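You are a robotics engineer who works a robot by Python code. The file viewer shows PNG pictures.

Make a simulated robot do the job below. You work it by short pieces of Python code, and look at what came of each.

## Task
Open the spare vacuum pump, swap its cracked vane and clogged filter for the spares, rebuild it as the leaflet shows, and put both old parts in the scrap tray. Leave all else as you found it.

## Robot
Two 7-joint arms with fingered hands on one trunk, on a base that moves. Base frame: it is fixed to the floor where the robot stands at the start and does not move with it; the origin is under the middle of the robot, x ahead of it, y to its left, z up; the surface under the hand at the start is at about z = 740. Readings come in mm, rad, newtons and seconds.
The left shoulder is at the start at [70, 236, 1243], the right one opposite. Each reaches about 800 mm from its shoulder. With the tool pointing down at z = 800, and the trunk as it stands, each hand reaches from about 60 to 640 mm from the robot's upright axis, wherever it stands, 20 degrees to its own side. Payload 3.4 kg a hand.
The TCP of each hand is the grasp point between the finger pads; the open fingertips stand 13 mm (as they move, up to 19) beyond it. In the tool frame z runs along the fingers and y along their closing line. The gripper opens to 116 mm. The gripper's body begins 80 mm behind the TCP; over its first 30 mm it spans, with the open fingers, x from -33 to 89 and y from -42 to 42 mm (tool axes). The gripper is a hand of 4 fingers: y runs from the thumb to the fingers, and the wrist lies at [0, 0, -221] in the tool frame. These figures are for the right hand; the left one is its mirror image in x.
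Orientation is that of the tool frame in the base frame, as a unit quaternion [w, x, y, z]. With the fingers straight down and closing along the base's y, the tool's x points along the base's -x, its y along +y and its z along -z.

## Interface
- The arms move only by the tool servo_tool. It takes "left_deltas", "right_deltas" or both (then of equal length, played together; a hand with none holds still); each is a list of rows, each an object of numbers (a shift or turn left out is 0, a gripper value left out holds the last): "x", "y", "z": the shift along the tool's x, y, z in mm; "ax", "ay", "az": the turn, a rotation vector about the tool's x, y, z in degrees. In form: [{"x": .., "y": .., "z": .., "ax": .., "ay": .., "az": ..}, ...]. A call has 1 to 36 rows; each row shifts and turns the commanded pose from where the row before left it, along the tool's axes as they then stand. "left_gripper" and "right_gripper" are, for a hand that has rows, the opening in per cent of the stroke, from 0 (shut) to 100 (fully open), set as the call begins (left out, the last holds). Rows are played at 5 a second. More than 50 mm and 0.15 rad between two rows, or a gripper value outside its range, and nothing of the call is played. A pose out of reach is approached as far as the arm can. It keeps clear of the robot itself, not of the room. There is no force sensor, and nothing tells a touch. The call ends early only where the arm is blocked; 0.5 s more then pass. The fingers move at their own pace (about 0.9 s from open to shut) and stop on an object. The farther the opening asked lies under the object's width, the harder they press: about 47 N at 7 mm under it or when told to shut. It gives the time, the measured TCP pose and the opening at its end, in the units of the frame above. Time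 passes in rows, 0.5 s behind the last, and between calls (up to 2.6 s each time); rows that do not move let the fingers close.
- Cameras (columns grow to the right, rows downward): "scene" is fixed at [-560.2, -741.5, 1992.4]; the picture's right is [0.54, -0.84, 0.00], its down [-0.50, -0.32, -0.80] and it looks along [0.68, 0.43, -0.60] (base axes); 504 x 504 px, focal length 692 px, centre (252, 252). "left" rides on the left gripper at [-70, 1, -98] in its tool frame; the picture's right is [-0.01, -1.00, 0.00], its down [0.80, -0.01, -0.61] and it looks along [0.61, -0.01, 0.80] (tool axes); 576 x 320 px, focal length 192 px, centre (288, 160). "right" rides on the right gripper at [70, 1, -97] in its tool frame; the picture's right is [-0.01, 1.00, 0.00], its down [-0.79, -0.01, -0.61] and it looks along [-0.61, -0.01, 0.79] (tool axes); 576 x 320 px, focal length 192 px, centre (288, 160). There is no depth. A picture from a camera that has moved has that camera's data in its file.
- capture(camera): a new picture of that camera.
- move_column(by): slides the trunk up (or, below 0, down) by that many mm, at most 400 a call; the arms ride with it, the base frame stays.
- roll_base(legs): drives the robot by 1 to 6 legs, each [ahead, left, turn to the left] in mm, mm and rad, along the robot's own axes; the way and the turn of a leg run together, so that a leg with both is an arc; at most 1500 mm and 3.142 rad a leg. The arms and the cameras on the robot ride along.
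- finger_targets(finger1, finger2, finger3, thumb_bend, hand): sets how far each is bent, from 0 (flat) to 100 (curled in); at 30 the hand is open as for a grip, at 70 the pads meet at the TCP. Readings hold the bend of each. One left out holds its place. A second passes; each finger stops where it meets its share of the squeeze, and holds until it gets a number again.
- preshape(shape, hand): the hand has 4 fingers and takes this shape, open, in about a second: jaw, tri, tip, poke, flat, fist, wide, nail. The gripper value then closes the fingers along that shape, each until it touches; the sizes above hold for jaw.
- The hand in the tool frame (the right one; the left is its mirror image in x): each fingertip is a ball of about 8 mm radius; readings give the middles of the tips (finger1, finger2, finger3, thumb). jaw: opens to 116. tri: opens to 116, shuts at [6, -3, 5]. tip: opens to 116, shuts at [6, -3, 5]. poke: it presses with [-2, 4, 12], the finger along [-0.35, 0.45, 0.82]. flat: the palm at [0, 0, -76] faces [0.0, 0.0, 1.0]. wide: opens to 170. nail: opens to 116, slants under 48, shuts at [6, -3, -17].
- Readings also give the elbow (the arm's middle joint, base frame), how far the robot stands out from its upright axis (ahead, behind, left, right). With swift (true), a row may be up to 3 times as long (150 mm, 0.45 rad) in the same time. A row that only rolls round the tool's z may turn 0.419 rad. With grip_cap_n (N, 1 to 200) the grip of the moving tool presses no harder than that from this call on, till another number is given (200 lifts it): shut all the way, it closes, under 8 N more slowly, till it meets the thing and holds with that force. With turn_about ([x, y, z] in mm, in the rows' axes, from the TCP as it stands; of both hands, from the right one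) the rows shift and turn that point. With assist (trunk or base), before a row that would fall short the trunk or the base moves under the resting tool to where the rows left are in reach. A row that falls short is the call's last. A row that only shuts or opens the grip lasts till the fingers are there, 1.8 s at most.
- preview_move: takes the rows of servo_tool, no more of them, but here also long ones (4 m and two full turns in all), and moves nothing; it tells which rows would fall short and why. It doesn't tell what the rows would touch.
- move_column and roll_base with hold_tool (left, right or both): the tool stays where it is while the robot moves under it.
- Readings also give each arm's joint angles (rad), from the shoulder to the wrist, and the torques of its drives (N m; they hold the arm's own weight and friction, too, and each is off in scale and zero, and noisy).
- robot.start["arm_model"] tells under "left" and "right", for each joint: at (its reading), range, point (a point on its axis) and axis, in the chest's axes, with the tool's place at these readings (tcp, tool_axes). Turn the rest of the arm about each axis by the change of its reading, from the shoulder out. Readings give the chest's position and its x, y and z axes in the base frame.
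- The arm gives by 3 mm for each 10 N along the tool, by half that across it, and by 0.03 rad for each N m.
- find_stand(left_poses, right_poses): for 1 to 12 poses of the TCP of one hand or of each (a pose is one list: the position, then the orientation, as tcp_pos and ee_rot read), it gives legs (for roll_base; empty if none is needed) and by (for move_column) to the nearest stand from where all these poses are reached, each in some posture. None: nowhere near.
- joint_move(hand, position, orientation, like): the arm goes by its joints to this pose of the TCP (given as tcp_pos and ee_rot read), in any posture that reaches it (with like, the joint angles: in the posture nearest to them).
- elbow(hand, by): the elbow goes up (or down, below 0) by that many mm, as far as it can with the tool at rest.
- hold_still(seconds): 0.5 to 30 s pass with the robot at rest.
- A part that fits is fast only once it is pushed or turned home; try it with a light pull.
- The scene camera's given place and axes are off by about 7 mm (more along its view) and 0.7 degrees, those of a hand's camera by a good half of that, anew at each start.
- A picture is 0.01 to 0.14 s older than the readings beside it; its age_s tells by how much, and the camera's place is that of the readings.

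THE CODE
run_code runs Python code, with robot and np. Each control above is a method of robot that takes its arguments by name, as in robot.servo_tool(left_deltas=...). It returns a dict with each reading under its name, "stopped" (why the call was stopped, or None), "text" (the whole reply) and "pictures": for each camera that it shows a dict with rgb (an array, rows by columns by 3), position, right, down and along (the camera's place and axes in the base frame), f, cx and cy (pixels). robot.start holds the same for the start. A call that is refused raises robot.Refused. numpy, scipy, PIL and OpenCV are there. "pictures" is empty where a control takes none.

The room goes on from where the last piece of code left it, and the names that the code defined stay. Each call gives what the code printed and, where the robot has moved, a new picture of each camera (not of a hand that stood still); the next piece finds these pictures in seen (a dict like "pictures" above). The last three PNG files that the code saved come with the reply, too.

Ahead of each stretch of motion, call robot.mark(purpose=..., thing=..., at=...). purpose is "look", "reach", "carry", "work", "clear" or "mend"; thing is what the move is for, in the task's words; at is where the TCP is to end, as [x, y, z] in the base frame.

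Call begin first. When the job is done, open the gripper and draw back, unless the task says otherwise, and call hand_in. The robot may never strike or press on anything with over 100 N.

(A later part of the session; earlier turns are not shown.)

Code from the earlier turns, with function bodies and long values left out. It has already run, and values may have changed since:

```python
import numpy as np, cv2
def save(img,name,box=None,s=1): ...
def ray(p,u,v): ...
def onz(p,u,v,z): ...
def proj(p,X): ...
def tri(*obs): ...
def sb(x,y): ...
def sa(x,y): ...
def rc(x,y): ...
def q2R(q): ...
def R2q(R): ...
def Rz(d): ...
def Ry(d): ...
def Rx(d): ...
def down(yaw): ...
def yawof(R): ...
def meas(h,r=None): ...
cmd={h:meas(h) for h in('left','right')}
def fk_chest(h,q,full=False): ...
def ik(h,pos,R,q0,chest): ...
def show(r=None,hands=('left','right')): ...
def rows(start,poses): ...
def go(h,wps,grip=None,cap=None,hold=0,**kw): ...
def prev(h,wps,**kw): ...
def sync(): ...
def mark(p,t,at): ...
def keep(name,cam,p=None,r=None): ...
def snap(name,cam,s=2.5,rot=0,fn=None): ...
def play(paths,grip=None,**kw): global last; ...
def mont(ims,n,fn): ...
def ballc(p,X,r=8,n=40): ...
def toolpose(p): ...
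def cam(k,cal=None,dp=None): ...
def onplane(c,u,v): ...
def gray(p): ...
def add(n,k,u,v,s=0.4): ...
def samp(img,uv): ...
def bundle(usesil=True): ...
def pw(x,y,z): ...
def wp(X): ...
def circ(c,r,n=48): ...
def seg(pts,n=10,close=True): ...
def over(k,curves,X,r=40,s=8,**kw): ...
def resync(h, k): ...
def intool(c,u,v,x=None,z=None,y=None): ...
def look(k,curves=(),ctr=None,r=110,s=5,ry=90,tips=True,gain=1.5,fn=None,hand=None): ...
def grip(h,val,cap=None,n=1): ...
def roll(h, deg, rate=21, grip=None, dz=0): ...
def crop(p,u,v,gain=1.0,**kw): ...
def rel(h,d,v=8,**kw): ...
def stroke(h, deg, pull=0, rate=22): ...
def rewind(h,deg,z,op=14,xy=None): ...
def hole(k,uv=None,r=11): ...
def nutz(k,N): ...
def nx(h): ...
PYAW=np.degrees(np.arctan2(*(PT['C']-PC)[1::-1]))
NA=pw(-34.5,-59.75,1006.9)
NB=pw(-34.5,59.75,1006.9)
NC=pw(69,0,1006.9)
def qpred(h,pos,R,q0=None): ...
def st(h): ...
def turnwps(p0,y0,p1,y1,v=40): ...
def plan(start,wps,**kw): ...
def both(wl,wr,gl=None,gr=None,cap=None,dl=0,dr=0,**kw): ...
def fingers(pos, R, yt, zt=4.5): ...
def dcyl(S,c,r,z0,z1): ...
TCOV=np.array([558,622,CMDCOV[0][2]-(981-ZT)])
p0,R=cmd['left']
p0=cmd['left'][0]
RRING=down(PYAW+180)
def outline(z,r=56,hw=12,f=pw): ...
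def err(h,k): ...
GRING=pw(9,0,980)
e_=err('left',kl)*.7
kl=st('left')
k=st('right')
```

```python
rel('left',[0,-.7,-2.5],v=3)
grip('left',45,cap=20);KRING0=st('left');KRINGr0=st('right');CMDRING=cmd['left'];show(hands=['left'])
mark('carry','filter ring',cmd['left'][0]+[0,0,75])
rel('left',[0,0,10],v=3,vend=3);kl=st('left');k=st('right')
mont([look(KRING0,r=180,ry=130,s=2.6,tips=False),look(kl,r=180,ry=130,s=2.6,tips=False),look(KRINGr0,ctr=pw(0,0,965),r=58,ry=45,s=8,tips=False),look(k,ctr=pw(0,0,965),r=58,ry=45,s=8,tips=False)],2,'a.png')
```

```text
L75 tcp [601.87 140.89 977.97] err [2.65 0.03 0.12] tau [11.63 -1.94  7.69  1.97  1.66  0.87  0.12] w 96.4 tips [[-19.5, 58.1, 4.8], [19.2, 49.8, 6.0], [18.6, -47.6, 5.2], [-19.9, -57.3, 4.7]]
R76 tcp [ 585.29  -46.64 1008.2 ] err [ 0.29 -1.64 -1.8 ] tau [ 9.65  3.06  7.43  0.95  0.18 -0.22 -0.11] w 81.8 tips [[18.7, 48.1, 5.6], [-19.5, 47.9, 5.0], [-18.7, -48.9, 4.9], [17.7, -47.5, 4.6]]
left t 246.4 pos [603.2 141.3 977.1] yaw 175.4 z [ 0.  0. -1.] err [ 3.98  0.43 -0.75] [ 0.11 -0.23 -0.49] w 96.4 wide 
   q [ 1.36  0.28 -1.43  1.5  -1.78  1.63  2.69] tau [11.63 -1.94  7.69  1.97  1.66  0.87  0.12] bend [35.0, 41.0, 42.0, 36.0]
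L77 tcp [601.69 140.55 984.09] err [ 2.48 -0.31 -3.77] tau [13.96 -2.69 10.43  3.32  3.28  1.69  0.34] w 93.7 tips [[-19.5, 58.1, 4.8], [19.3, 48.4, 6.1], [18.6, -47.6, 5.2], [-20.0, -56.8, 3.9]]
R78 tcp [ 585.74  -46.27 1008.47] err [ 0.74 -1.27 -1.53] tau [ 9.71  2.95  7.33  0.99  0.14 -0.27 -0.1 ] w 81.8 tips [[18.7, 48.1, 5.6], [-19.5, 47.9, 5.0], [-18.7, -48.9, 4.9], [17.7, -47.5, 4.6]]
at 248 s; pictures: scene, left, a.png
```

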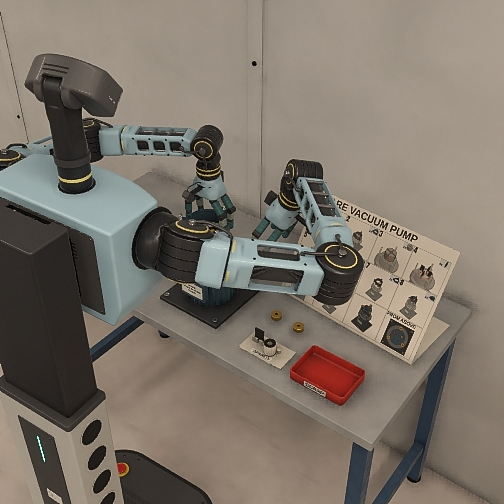

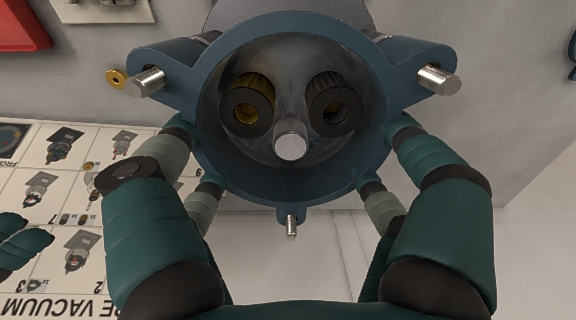

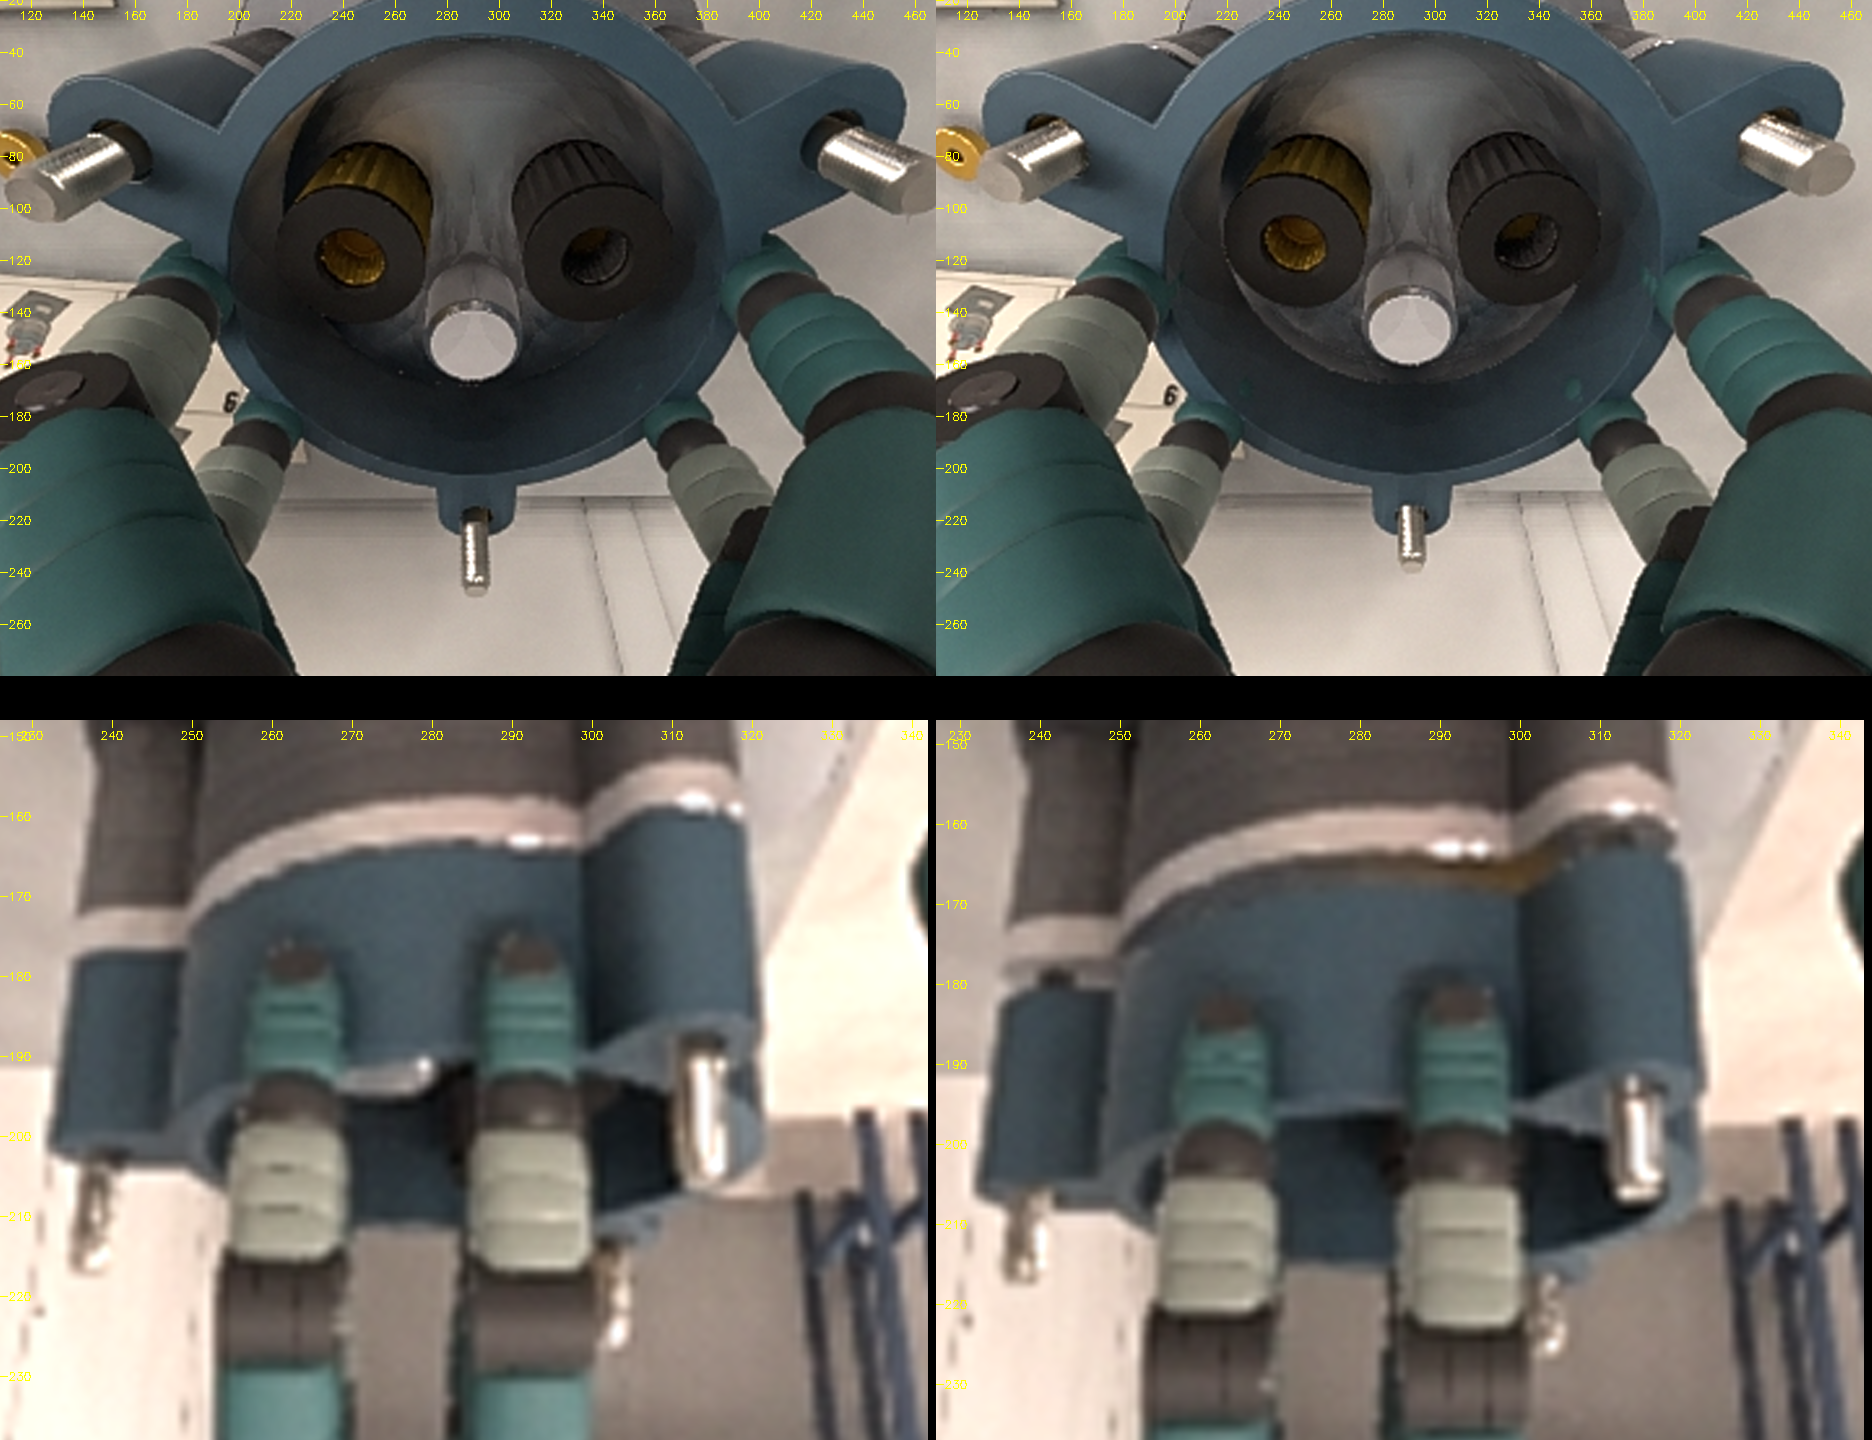

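```python
p0,R=cmd['left'];play({'left':[(p0+d,R) for d in([1.5,0,0],[3,0,0],[3.6,0,0],[3.6,0,0])]},grip_cap_n=12);kl=st('left');k=st('right')
mont([look(kl,r=180,ry=130,s=2.6,tips=False),look(k,ctr=pw(0,0,965),r=58,ry=45,s=8,tips=False)],2,'a.png')
```

```text
L79 tcp [601.76 140.77 984.82] err [-1.06 -0.09 -3.03] tau [15.18 -1.53 10.25  0.86  0.65  0.7   0.17] w 93.6 tips [[-18.9, 58.6, 4.1], [19.3, 48.4, 6.1], [18.6, -47.6, 5.2], [-20.0, -56.8, 3.9]]
R80 tcp [ 585.22  -46.87 1009.35] err [ 0.22 -1.87 -0.65] tau [ 9.93  2.16  7.25  0.67  0.17 -0.2  -0.15] w 81.8 tips [[18.7, 48.1, 5.6], [-19.5, 47.9, 5.0], [-18.7, -48.9, 4.9], [17.7, -47.5, 4.6]]
at 249 s; pictures: scene, a.png
```

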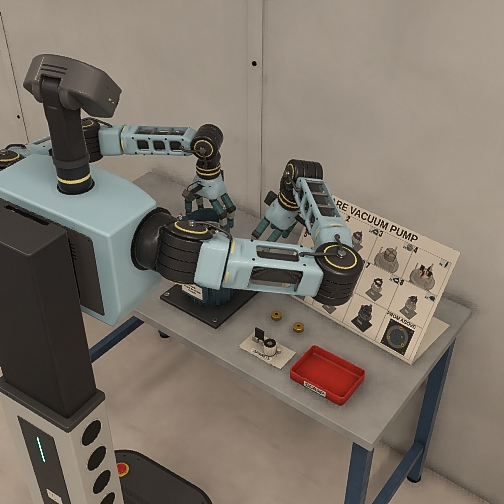

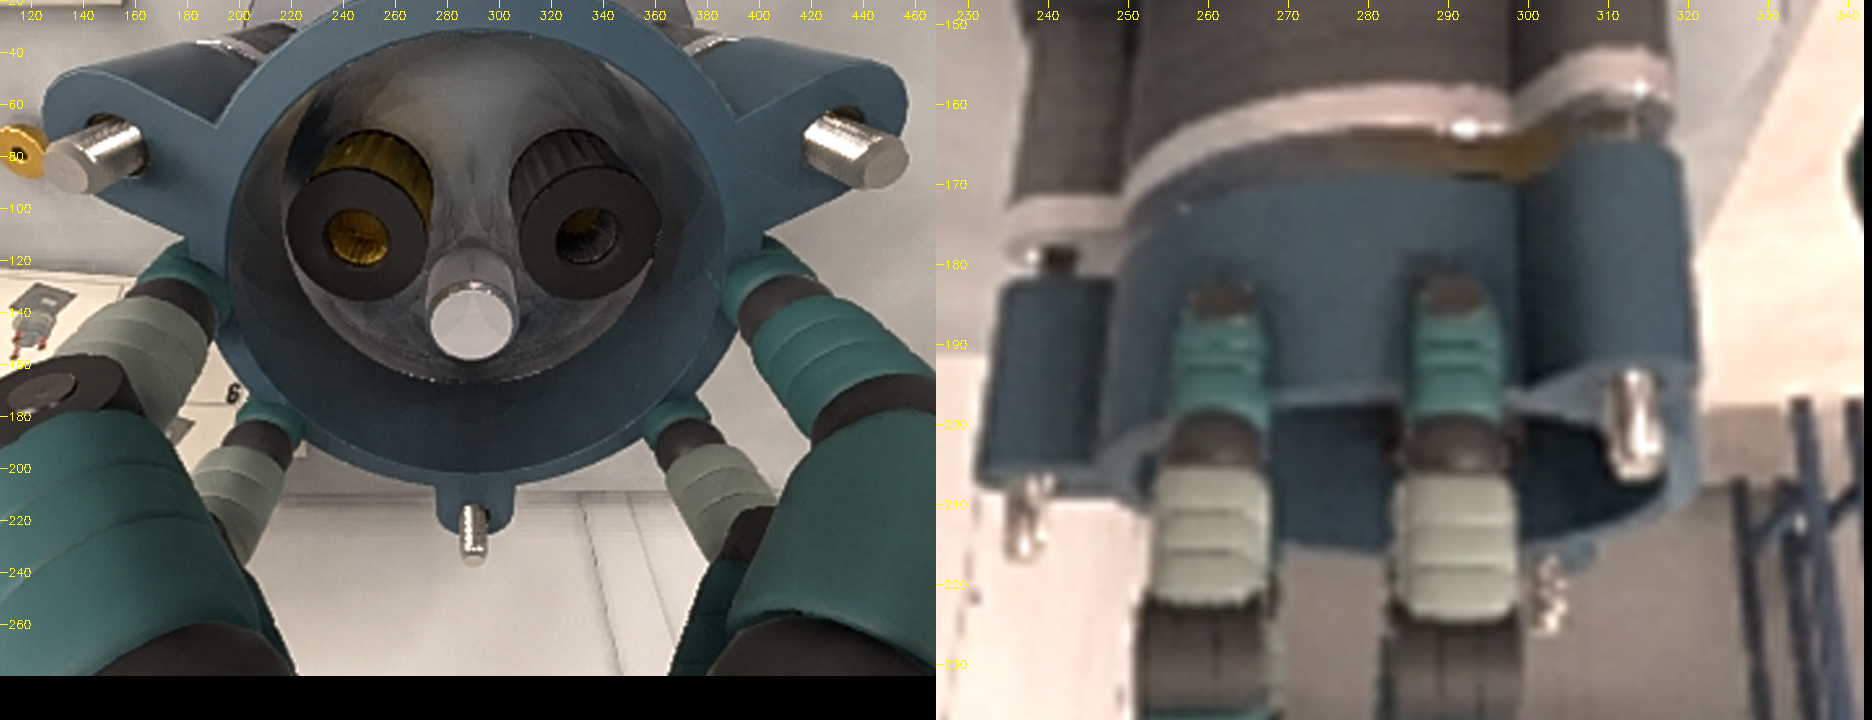

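```python
p0,R=cmd['left'];go('left',[(p0+[2,0,1],R,2),(p0+[2,0,22],R,5)],vend=4);kl=st('left');k=st('right')
mont([look(kl,r=180,ry=130,s=2.6,tips=False),look(k,ctr=pw(0,0,975),r=58,ry=45,s=8,tips=False)],2,'a.png')
```

```text
L81 tcp [ 603.73  141.25 1006.92] err [-1.09  0.39 -2.93] tau [16.31 -0.85 11.53  0.03 -0.58 -0.31  0.17] w 93.6 tips [[-18.9, 58.6, 4.1], [19.3, 48.4, 6.1], [18.6, -47.6, 5.2], [-20.0, -56.8, 3.9]]
R82 tcp [ 584.84  -46.6  1009.63] err [-0.16 -1.6  -0.37] tau [10.1   3.11  7.33  0.9   0.21 -0.26 -0.18] w 81.8 tips [[18.7, 48.1, 5.6], [-19.5, 47.9, 5.0], [-18.7, -48.9, 4.9], [17.7, -47.5, 4.6]]
at 251 s; pictures: scene, left, a.png
```

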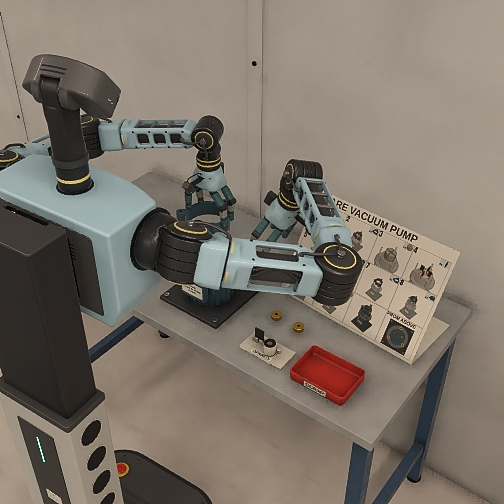

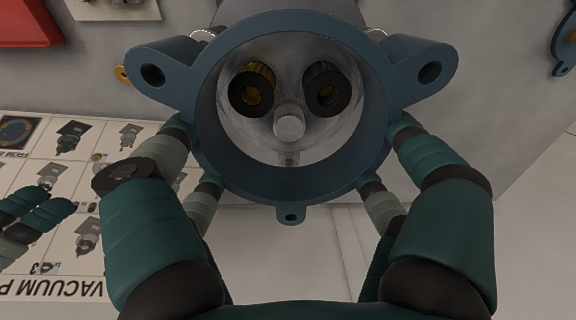

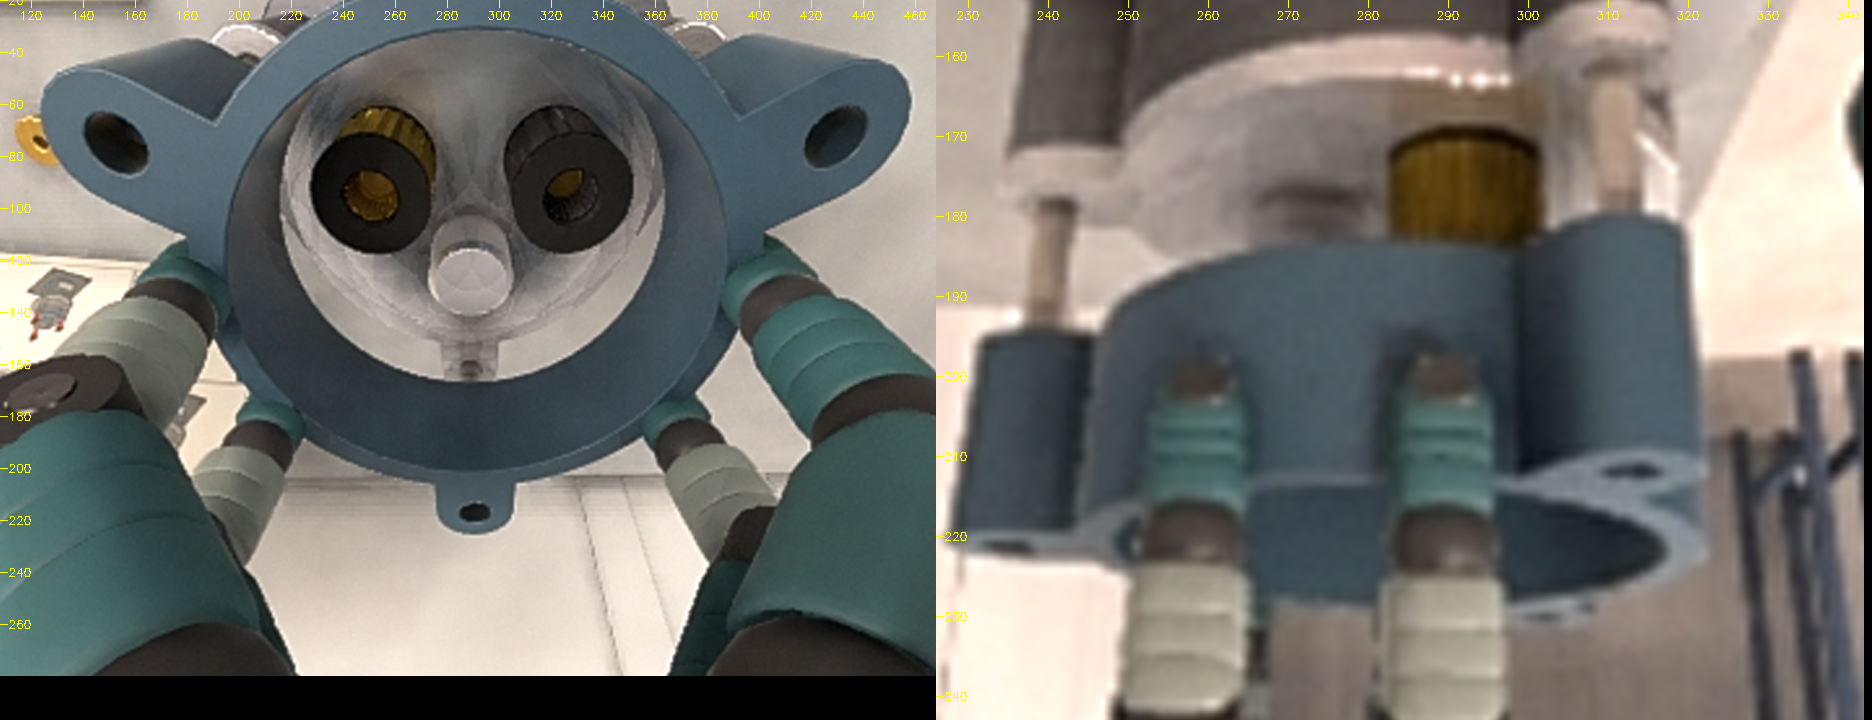

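```python
p0,R=cmd['left'];go('left',[(p0+[-.8,0,3],R,4),(p0+[-.8,0,46],R,7)],vend=6);KRING1=kl=st('left');k=st('right');show(hands=['left'])
mont([look(kl,r=180,ry=130,s=2.6,tips=False),look(k,ctr=pw(0,0,995),r=62,ry=60,s=7,tips=False)],2,'a.png')
```

```text
L83 tcp [ 604.49  139.82 1055.24] err [ 0.47 -1.04 -0.61] tau [15.09 -1.19 10.41  0.4   0.04  0.05 -0.03] w 92.9 tips [[-18.9, 58.6, 4.1], [19.3, 48.4, 6.1], [18.6, -47.6, 5.2], [-20.0, -56.8, 3.9]]
R84 tcp [ 585.12  -46.77 1009.44] err [ 0.12 -1.77 -0.56] tau [ 9.97  2.6   7.43  0.76  0.15 -0.22 -0.15] w 81.8 tips [[18.7, 48.1, 5.6], [-19.5, 47.9, 5.0], [-18.7, -48.9, 4.9], [17.7, -47.5, 4.6]]
left t 252.7 pos [ 604.8  140.9 1054.3] yaw 175.8 z [-0.  0. -1.] err [ 0.78  0.03 -1.55] [ 0.12  0.11 -0.14] w 92.9 wide 
   q [ 1.49  0.25 -1.34  1.47 -1.68  1.77  2.69] tau [15.09 -1.19 10.41  0.4   0.04  0.05 -0.03] bend [35.0, 41.0, 43.0, 37.0]
at 253 s; pictures: scene, left, a.png
```

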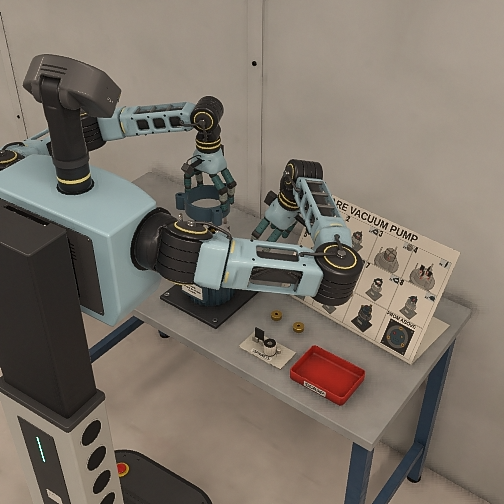

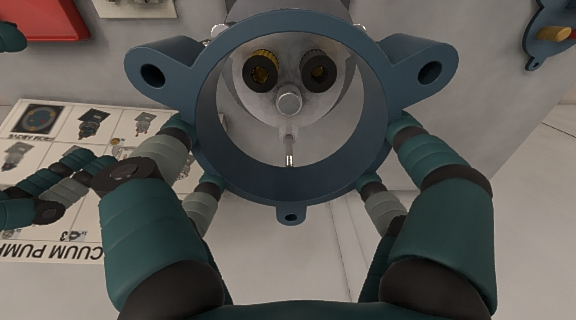

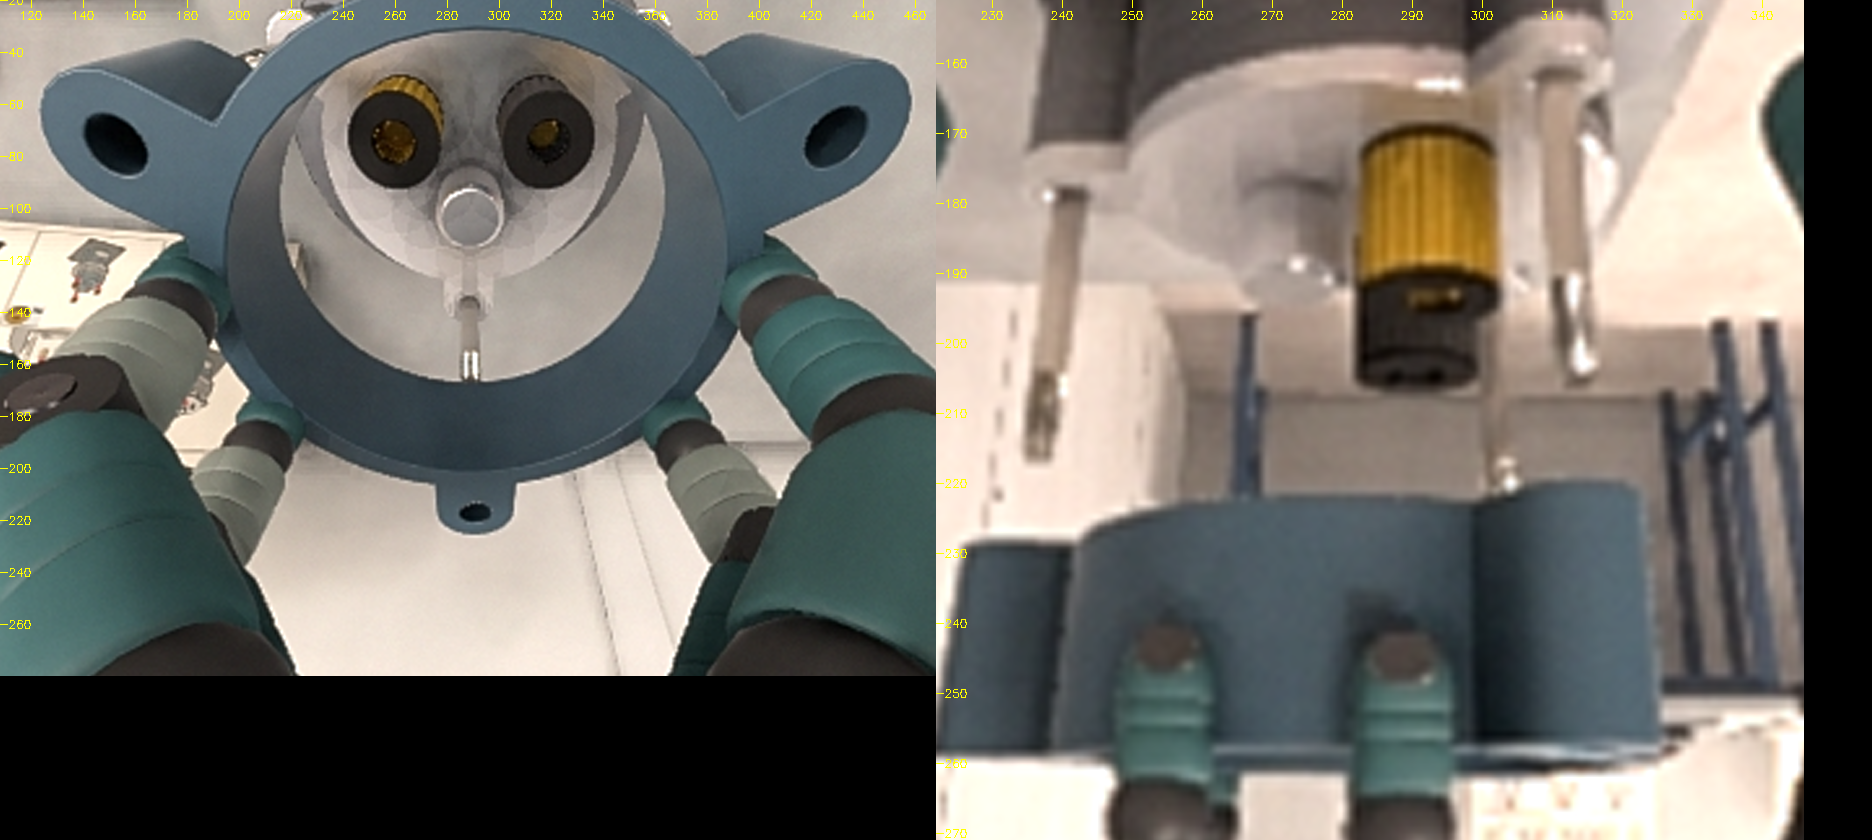

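```python
R=cmd['left'][1]
TRING=np.array([600,428,776.5]);print(qpred('left',TRING,R))
mark('carry','filter ring',TRING)
go('left',[(np.array([604,330,1060.]),R),(np.array([600,425,950.]),R),(TRING+[0,0,35],R),(TRING+[0,0,4],R,10),(TRING+[0,0,-1.5],R,2.5)],vend=2.5);kl=st('left');k=st('right')
look(kl,r=200,ry=150,s=3,tips=False,fn='a.png');
FL=pw(-7,26,975);FR=pw(-7,-26,975);KN=pw(17,0,968)
print(tri((cam('L73'),333.8,120.5),(cam('L83'),318.3,73.3),(cam(k),290.3,204.5)),tri((cam('L73'),244.5,120.5),(cam('L83'),259.5,73),(cam(k),293,193.3)),tri((cam('L73'),289,153.5),(cam('L83'),288.7,103.7),(cam(k),272.7,191.3)))
```

```text
(array([ 1.03,  0.89, -1.57,  1.42, -1.87,  1.11,  2.1 ]), np.float64(0.0))
L85 tcp [598.73 427.34 775.1 ] err [-1.27 -0.66  0.1 ] tau [12.21  1.94  8.54  1.31  0.13  0.1  -0.05] w 92.8 tips [[-18.9, 58.6, 4.1], [19.3, 48.4, 6.1], [18.6, -47.6, 5.2], [-20.3, -57.8, 4.0]]
R86 tcp [ 585.11  -45.09 1008.74] err [ 0.11 -0.09 -1.26] tau [10.23  3.21  7.12  0.98  0.2  -0.23 -0.12] w 81.8 tips [[18.7, 48.1, 5.6], [-19.5, 47.9, 5.0], [-18.7, -48.9, 4.9], [17.7, -47.5, 4.6]]
(array([579.21, 166.44, 976.29]), [array([0.  , 1.81]), array([0.27, 1.16]), array([ 1.05, -0.45])]) (array([575.57, 117.15, 975.46]), [array([0.13, 0.93]), array([0.24, 0.81]), array([ 0.75, -0.26])]) (array([607.88, 139.9 , 963.59]), [array([-0.15,  0.31]), array([0.17, 0.13]), array([ 0.19, -0.11])])
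at 258 s; pictures: scene, left, a.png
```

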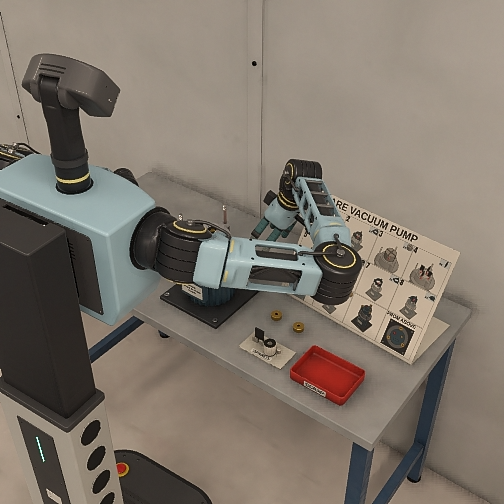

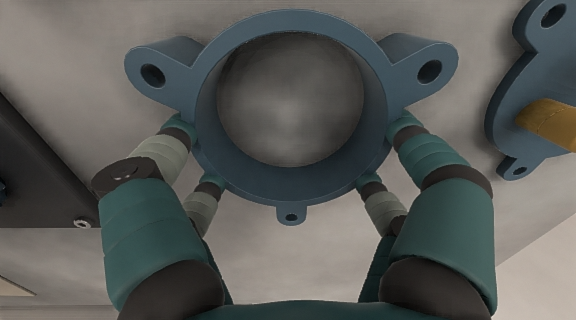

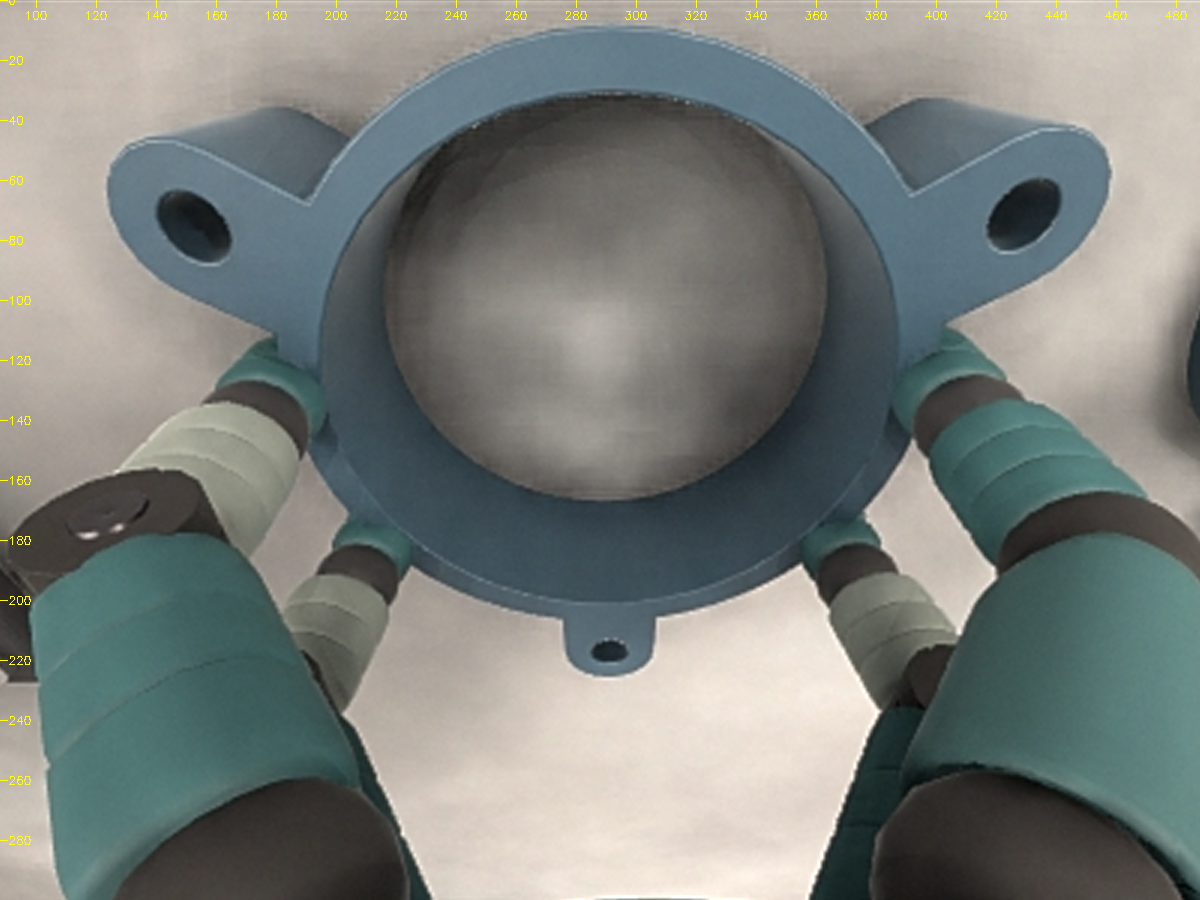

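```python
p0,R=cmd['left']
mark('clear','filter ring',[592,335,1030])
play({'left':[(p0+d,R) for d in([0,0,-.5],[0,0,0],[0,0,.5],[0,0,.5],[0,0,.5])]},{'left':77})
KRINGT=st('left');p0=cmd['left'][0]
RobsL=Rz(PYAW)@Rx(-20)@down(90);PobsL=np.array([600,330,1020.])
go('left',[(p0+[0,0,45],R,14),(np.array([600,390,950.]),down(110)),(PobsL,RobsL)]);kl=st('left');k=st('right')
FL=pw(-13,25,975.5);FR=pw(-13,-25,975.5);KN=pw(17.5,0,963.5)
def clear(S,skip=()):
    ob=dict(FL=(FL,15.5,943,975.5),FR=(FR,15.5,943,975.5),KN=(KN,11,943,963.5),A=(NA,4,900,1005),B=(NB,4,900,1005),C=(NC,4,900,1005))
    return {n:round(float(dcyl(S,*o)),1) for n,o in ob.items() if n not in skip}
for th in(-60,-45,-30,-20,-10,0):
    R=down(th+180+PYAW);print(th,clear(fingers(np.r_[FL[:2],971],R,19)),clear(fingers(np.r_[FL[:2],971],R,12)))
def cyl(c,r,z0,z1,n=36): return [circ(np.r_[c[:2],z],r,n) for z in(z0,z1)]
PLATEM=cyl(FL,15.5,943,975.5)+cyl(FR,15.5,943,975.5)+cyl(KN,11,943,963.5)+sum([cyl(n,4,943,1005,12) for n in(NA,NB,NC)],[])
mont([look(kl,PLATEM,ctr=pw(0,0,965),r=55,ry=50,s=8,tips=False),look(k,PLATEM,ctr=pw(0,0,965),r=55,ry=50,s=8,tips=False)],2,'a.png')
look('L73',PLATEM,ctr=pw(0,0,965),r=170,ry=90,s=5,tips=False,fn='b.png');
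```

```text
L87 tcp [598.56 427.   775.06] err [-1.44 -1.   -0.44] tau [11.17  2.46  7.49  0.75 -0.01  0.04  0.  ] w 128.5 tips [[-18.9, 74.2, -0.4], [19.1, 72.7, 1.3], [18.9, -72.6, 1.2], [-18.8, -73.9, -0.5]]
L88 tcp [ 598.73  330.63 1018.89] err [-1.27  0.63 -1.11] tau [10.9   1.41  9.4   0.72  0.41 -0.26  0.03] w 128.5 tips [[-18.9, 74.2, -0.4], [19.1, 72.7, 1.3], [18.9, -72.6, 1.2], [-18.8, -73.9, -0.5]]
R89 tcp [ 584.89  -45.31 1008.76] err [-0.11 -0.31 -1.24] tau [10.18  2.97  7.23  0.74  0.15 -0.23 -0.14] w 81.8 tips [[18.7, 48.1, 5.6], [-19.5, 47.9, 5.0], [-18.7, -48.9, 4.9], [17.7, -47.5, 4.6]]
-60 {'FL': 3.6, 'FR': 0.6, 'KN': 0.4, 'A': 33.1, 'B': 16.4, 'C': 32.2} {'FL': -0.8, 'FR': 1.7, 'KN': -0.2, 'A': 34.9, 'B': 12.5, 'C': 33.8}
-45 {'FL': 3.6, 'FR': -4.0, 'KN': 6.8, 'A': 27.2, 'B': 11.1, 'C': 42.5} {'FL': -0.8, 'FR': -0.1, 'KN': 3.4, 'A': 30.7, 'B': 9.1, 'C': 42.3}
-30 {'FL': 3.6, 'FR': -3.9, 'KN': 5.1, 'A': 27.6, 'B': 5.1, 'C': 52.5} {'FL': -0.8, 'FR': 1.4, 'KN': 2.3, 'A': 31.9, 'B': 4.6, 'C': 51.8}
-20 {'FL': 3.6, 'FR': -1.7, 'KN': 0.9, 'A': 31.3, 'B': 0.8, 'C': 56.4} {'FL': -0.8, 'FR': 4.0, 'KN': 0.0, 'A': 35.6, 'B': 0.1, 'C': 55.2}
-10 {'FL': 3.6, 'FR': 2.1, 'KN': -2.5, 'A': 32.0, 'B': -4.6, 'C': 54.9} {'FL': -0.8, 'FR': 7.3, 'KN': -1.1, 'A': 36.3, 'B': -5.4, 'C': 54.2}
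0 {'FL': 3.6, 'FR': 6.9, 'KN': -4.2, 'A': 28.0, 'B': -10.9, 'C': 50.4} {'FL': -0.8, 'FR': 11.4, 'KN': -0.8, 'A': 32.4, 'B': -11.1, 'C': 49.6}
at 264 s; pictures: scene, left, a.png, b.png
```

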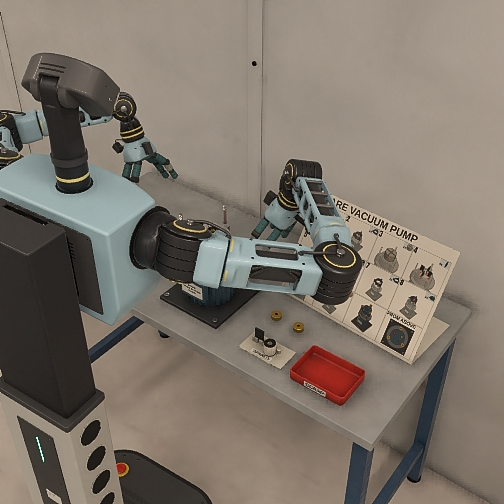

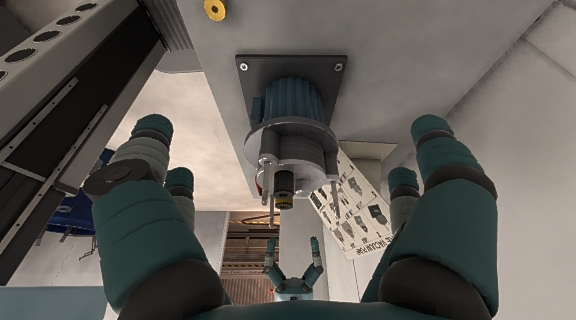

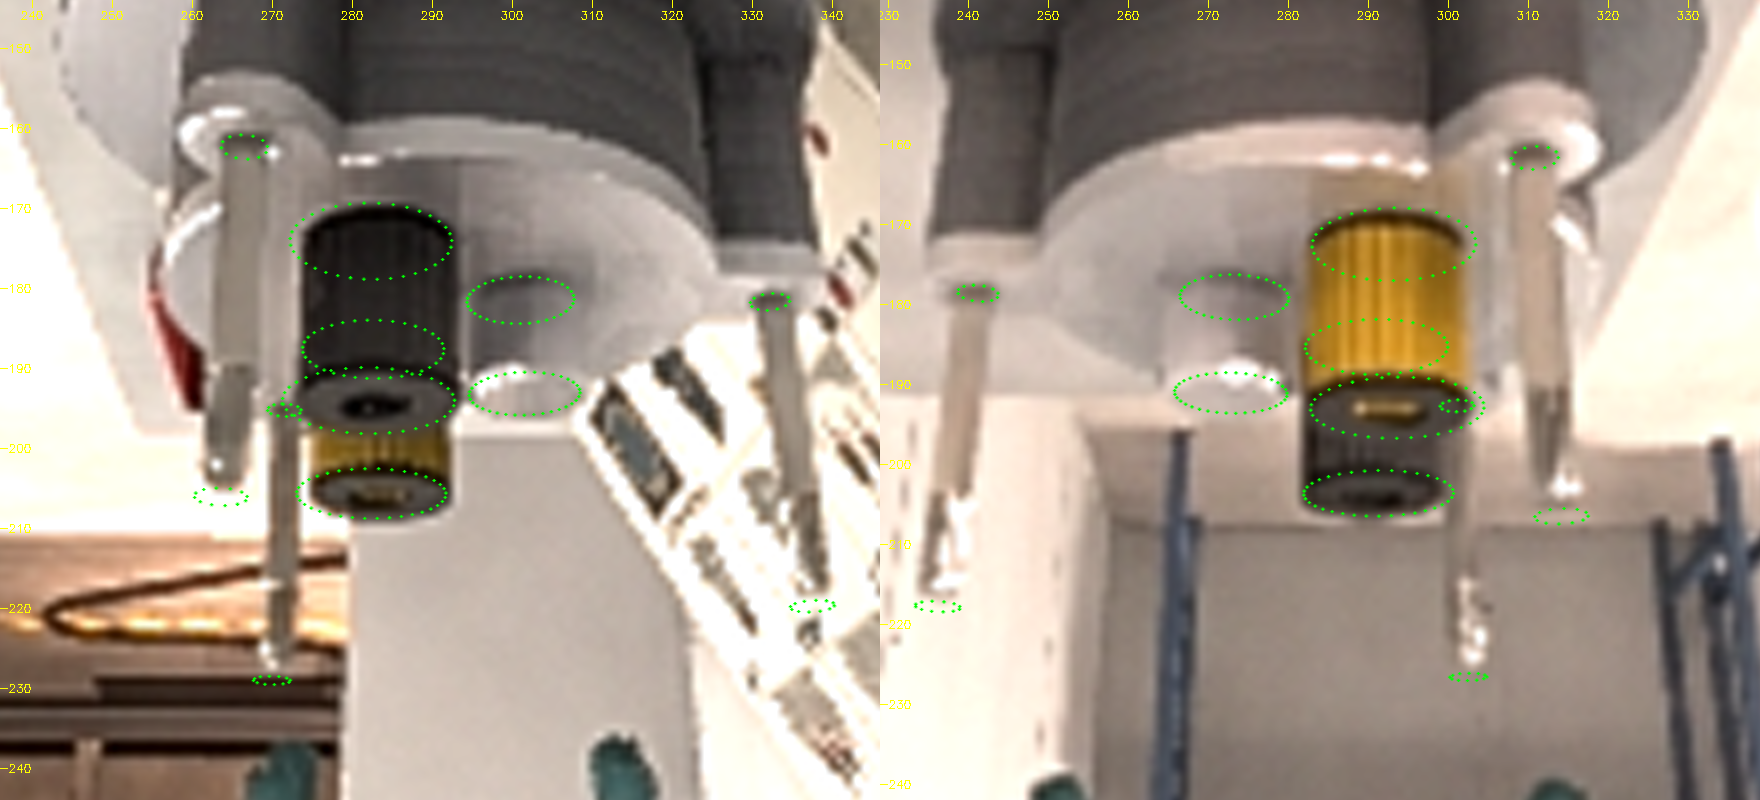

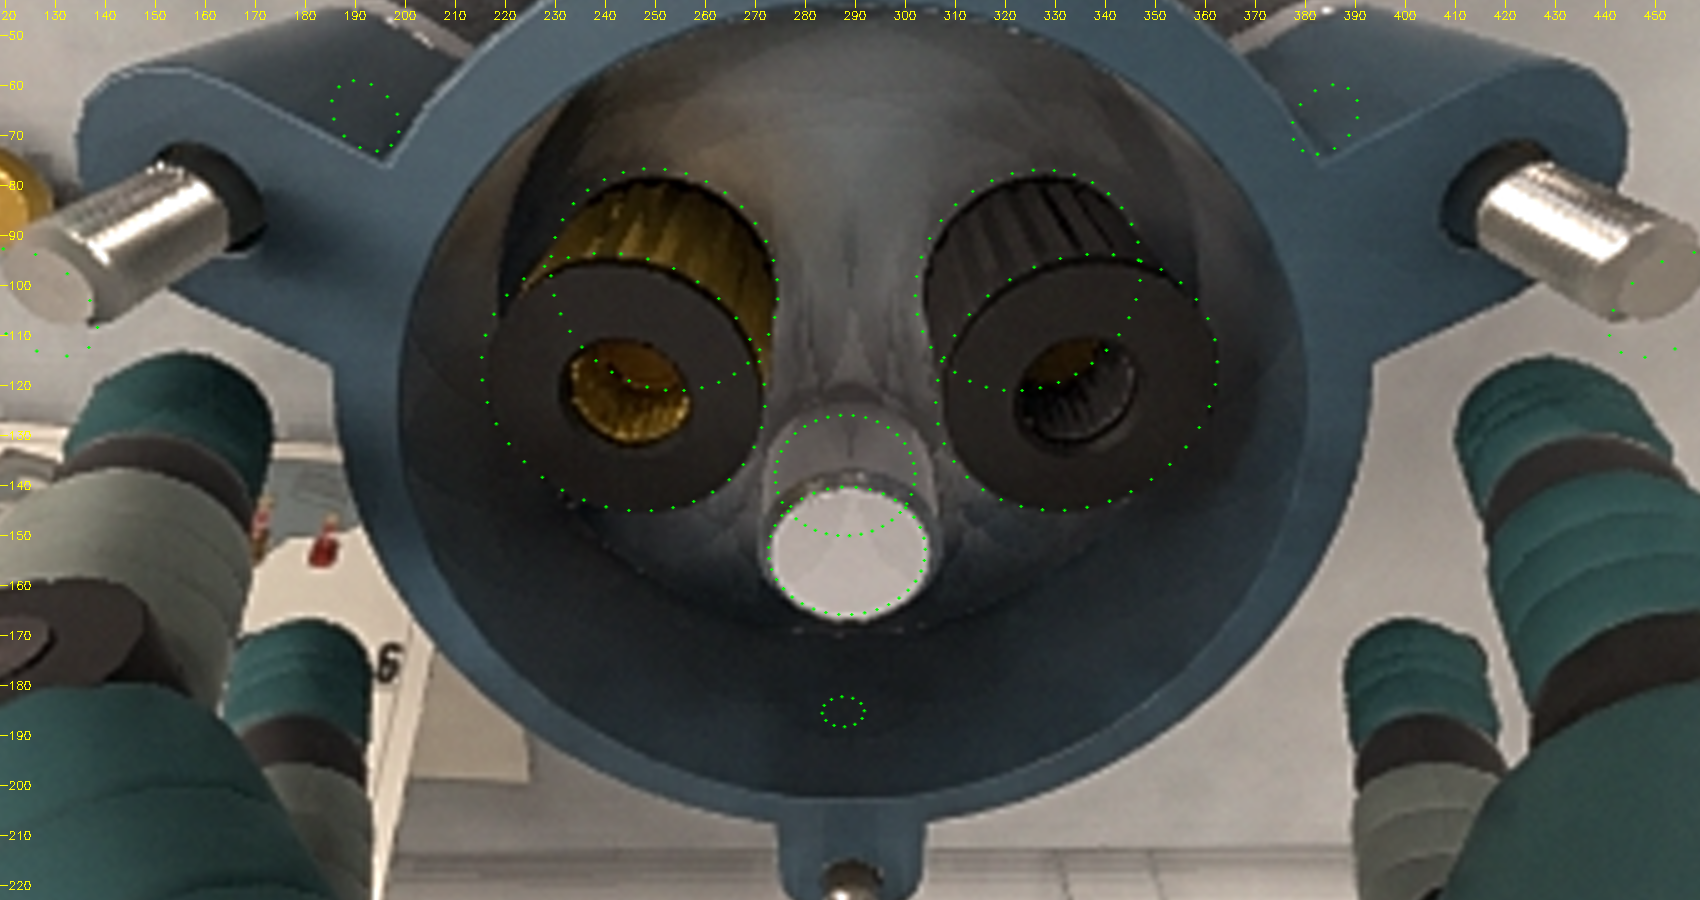

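```python
FL=pw(-13.2,25,975);FR=pw(-13.2,-25,975);KN=pw(17.3,0,963.3)
def clear(S,skip=()):
    ob=dict(FL=(FL,15,943,975),FR=(FR,15,943,975),KN=(KN,11.7,943,963),A=(NA,4,900,1002),B=(NB,4,900,1002),C=(NC,4,900,1002))
    return {n:round(float(dcyl(S,*o)),1) for n,o in ob.items() if n not in skip}
for z in(973,974.5):
  for th in(-70,-64,-58,-52,-34,-28,-22,-110,-120,-130):
    R=down(th+180+PYAW);a=clear(fingers(np.r_[FL[:2],z],R,16.8),'FL');b=clear(fingers(np.r_[FL[:2],z],R,11),'FL');print(z,th,{n:min(a[n],b[n]) for n in('FR','KN','B')})
TR=np.array([480,-270,765.])
mont([look(k,ctr=TR,r=75,ry=60,s=5,tips=False,gain=1.1) for k in('R24','R11','R23','R5')],2,'a.png')
print([proj(cam(k),TR).round() for k in('R24','R11','R23','R5')])
```

```text
973 -70 {'FR': 5.0, 'KN': -1.2, 'B': 9.3}
973 -64 {'FR': 2.9, 'KN': -0.3, 'B': 10.9}
973 -58 {'FR': 1.0, 'KN': 0.9, 'B': 12.4}
973 -52 {'FR': -0.5, 'KN': 1.8, 'B': 10.6}
973 -34 {'FR': -1.4, 'KN': 3.5, 'B': 5.8}
973 -28 {'FR': -0.4, 'KN': 2.1, 'B': 3.5}
973 -22 {'FR': 1.0, 'KN': 1.1, 'B': 0.8}
973 -110 {'FR': 5.0, 'KN': 3.2, 'B': -7.2}
973 -120 {'FR': 1.5, 'KN': 6.9, 'B': -11.2}
973 -130 {'FR': -0.9, 'KN': 10.4, 'B': -6.9}
974.5 -70 {'FR': 5.1, 'KN': 0.1, 'B': 9.3}
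974.5 -64 {'FR': 3.0, 'KN': 0.9, 'B': 10.9}
974.5 -58 {'FR': 1.2, 'KN': 1.9, 'B': 12.4}
974.5 -52 {'FR': -0.2, 'KN': 2.8, 'B': 10.6}
974.5 -34 {'FR': -0.6, 'KN': 4.3, 'B': 5.8}
974.5 -28 {'FR': 0.3, 'KN': 3.0, 'B': 3.5}
974.5 -22 {'FR': 1.8, 'KN': 2.1, 'B': 0.8}
974.5 -110 {'FR': 5.1, 'KN': 4.0, 'B': -7.1}
974.5 -120 {'FR': 1.8, 'KN': 7.6, 'B': -10.7}
974.5 -130 {'FR': -0.5, 'KN': 11.1, 'B': -6.7}
[array([116., 129.]), array([154., 163.]), array([518.,  46.]), array([87., 13.])]
at 264 s; pictures: a.png
```

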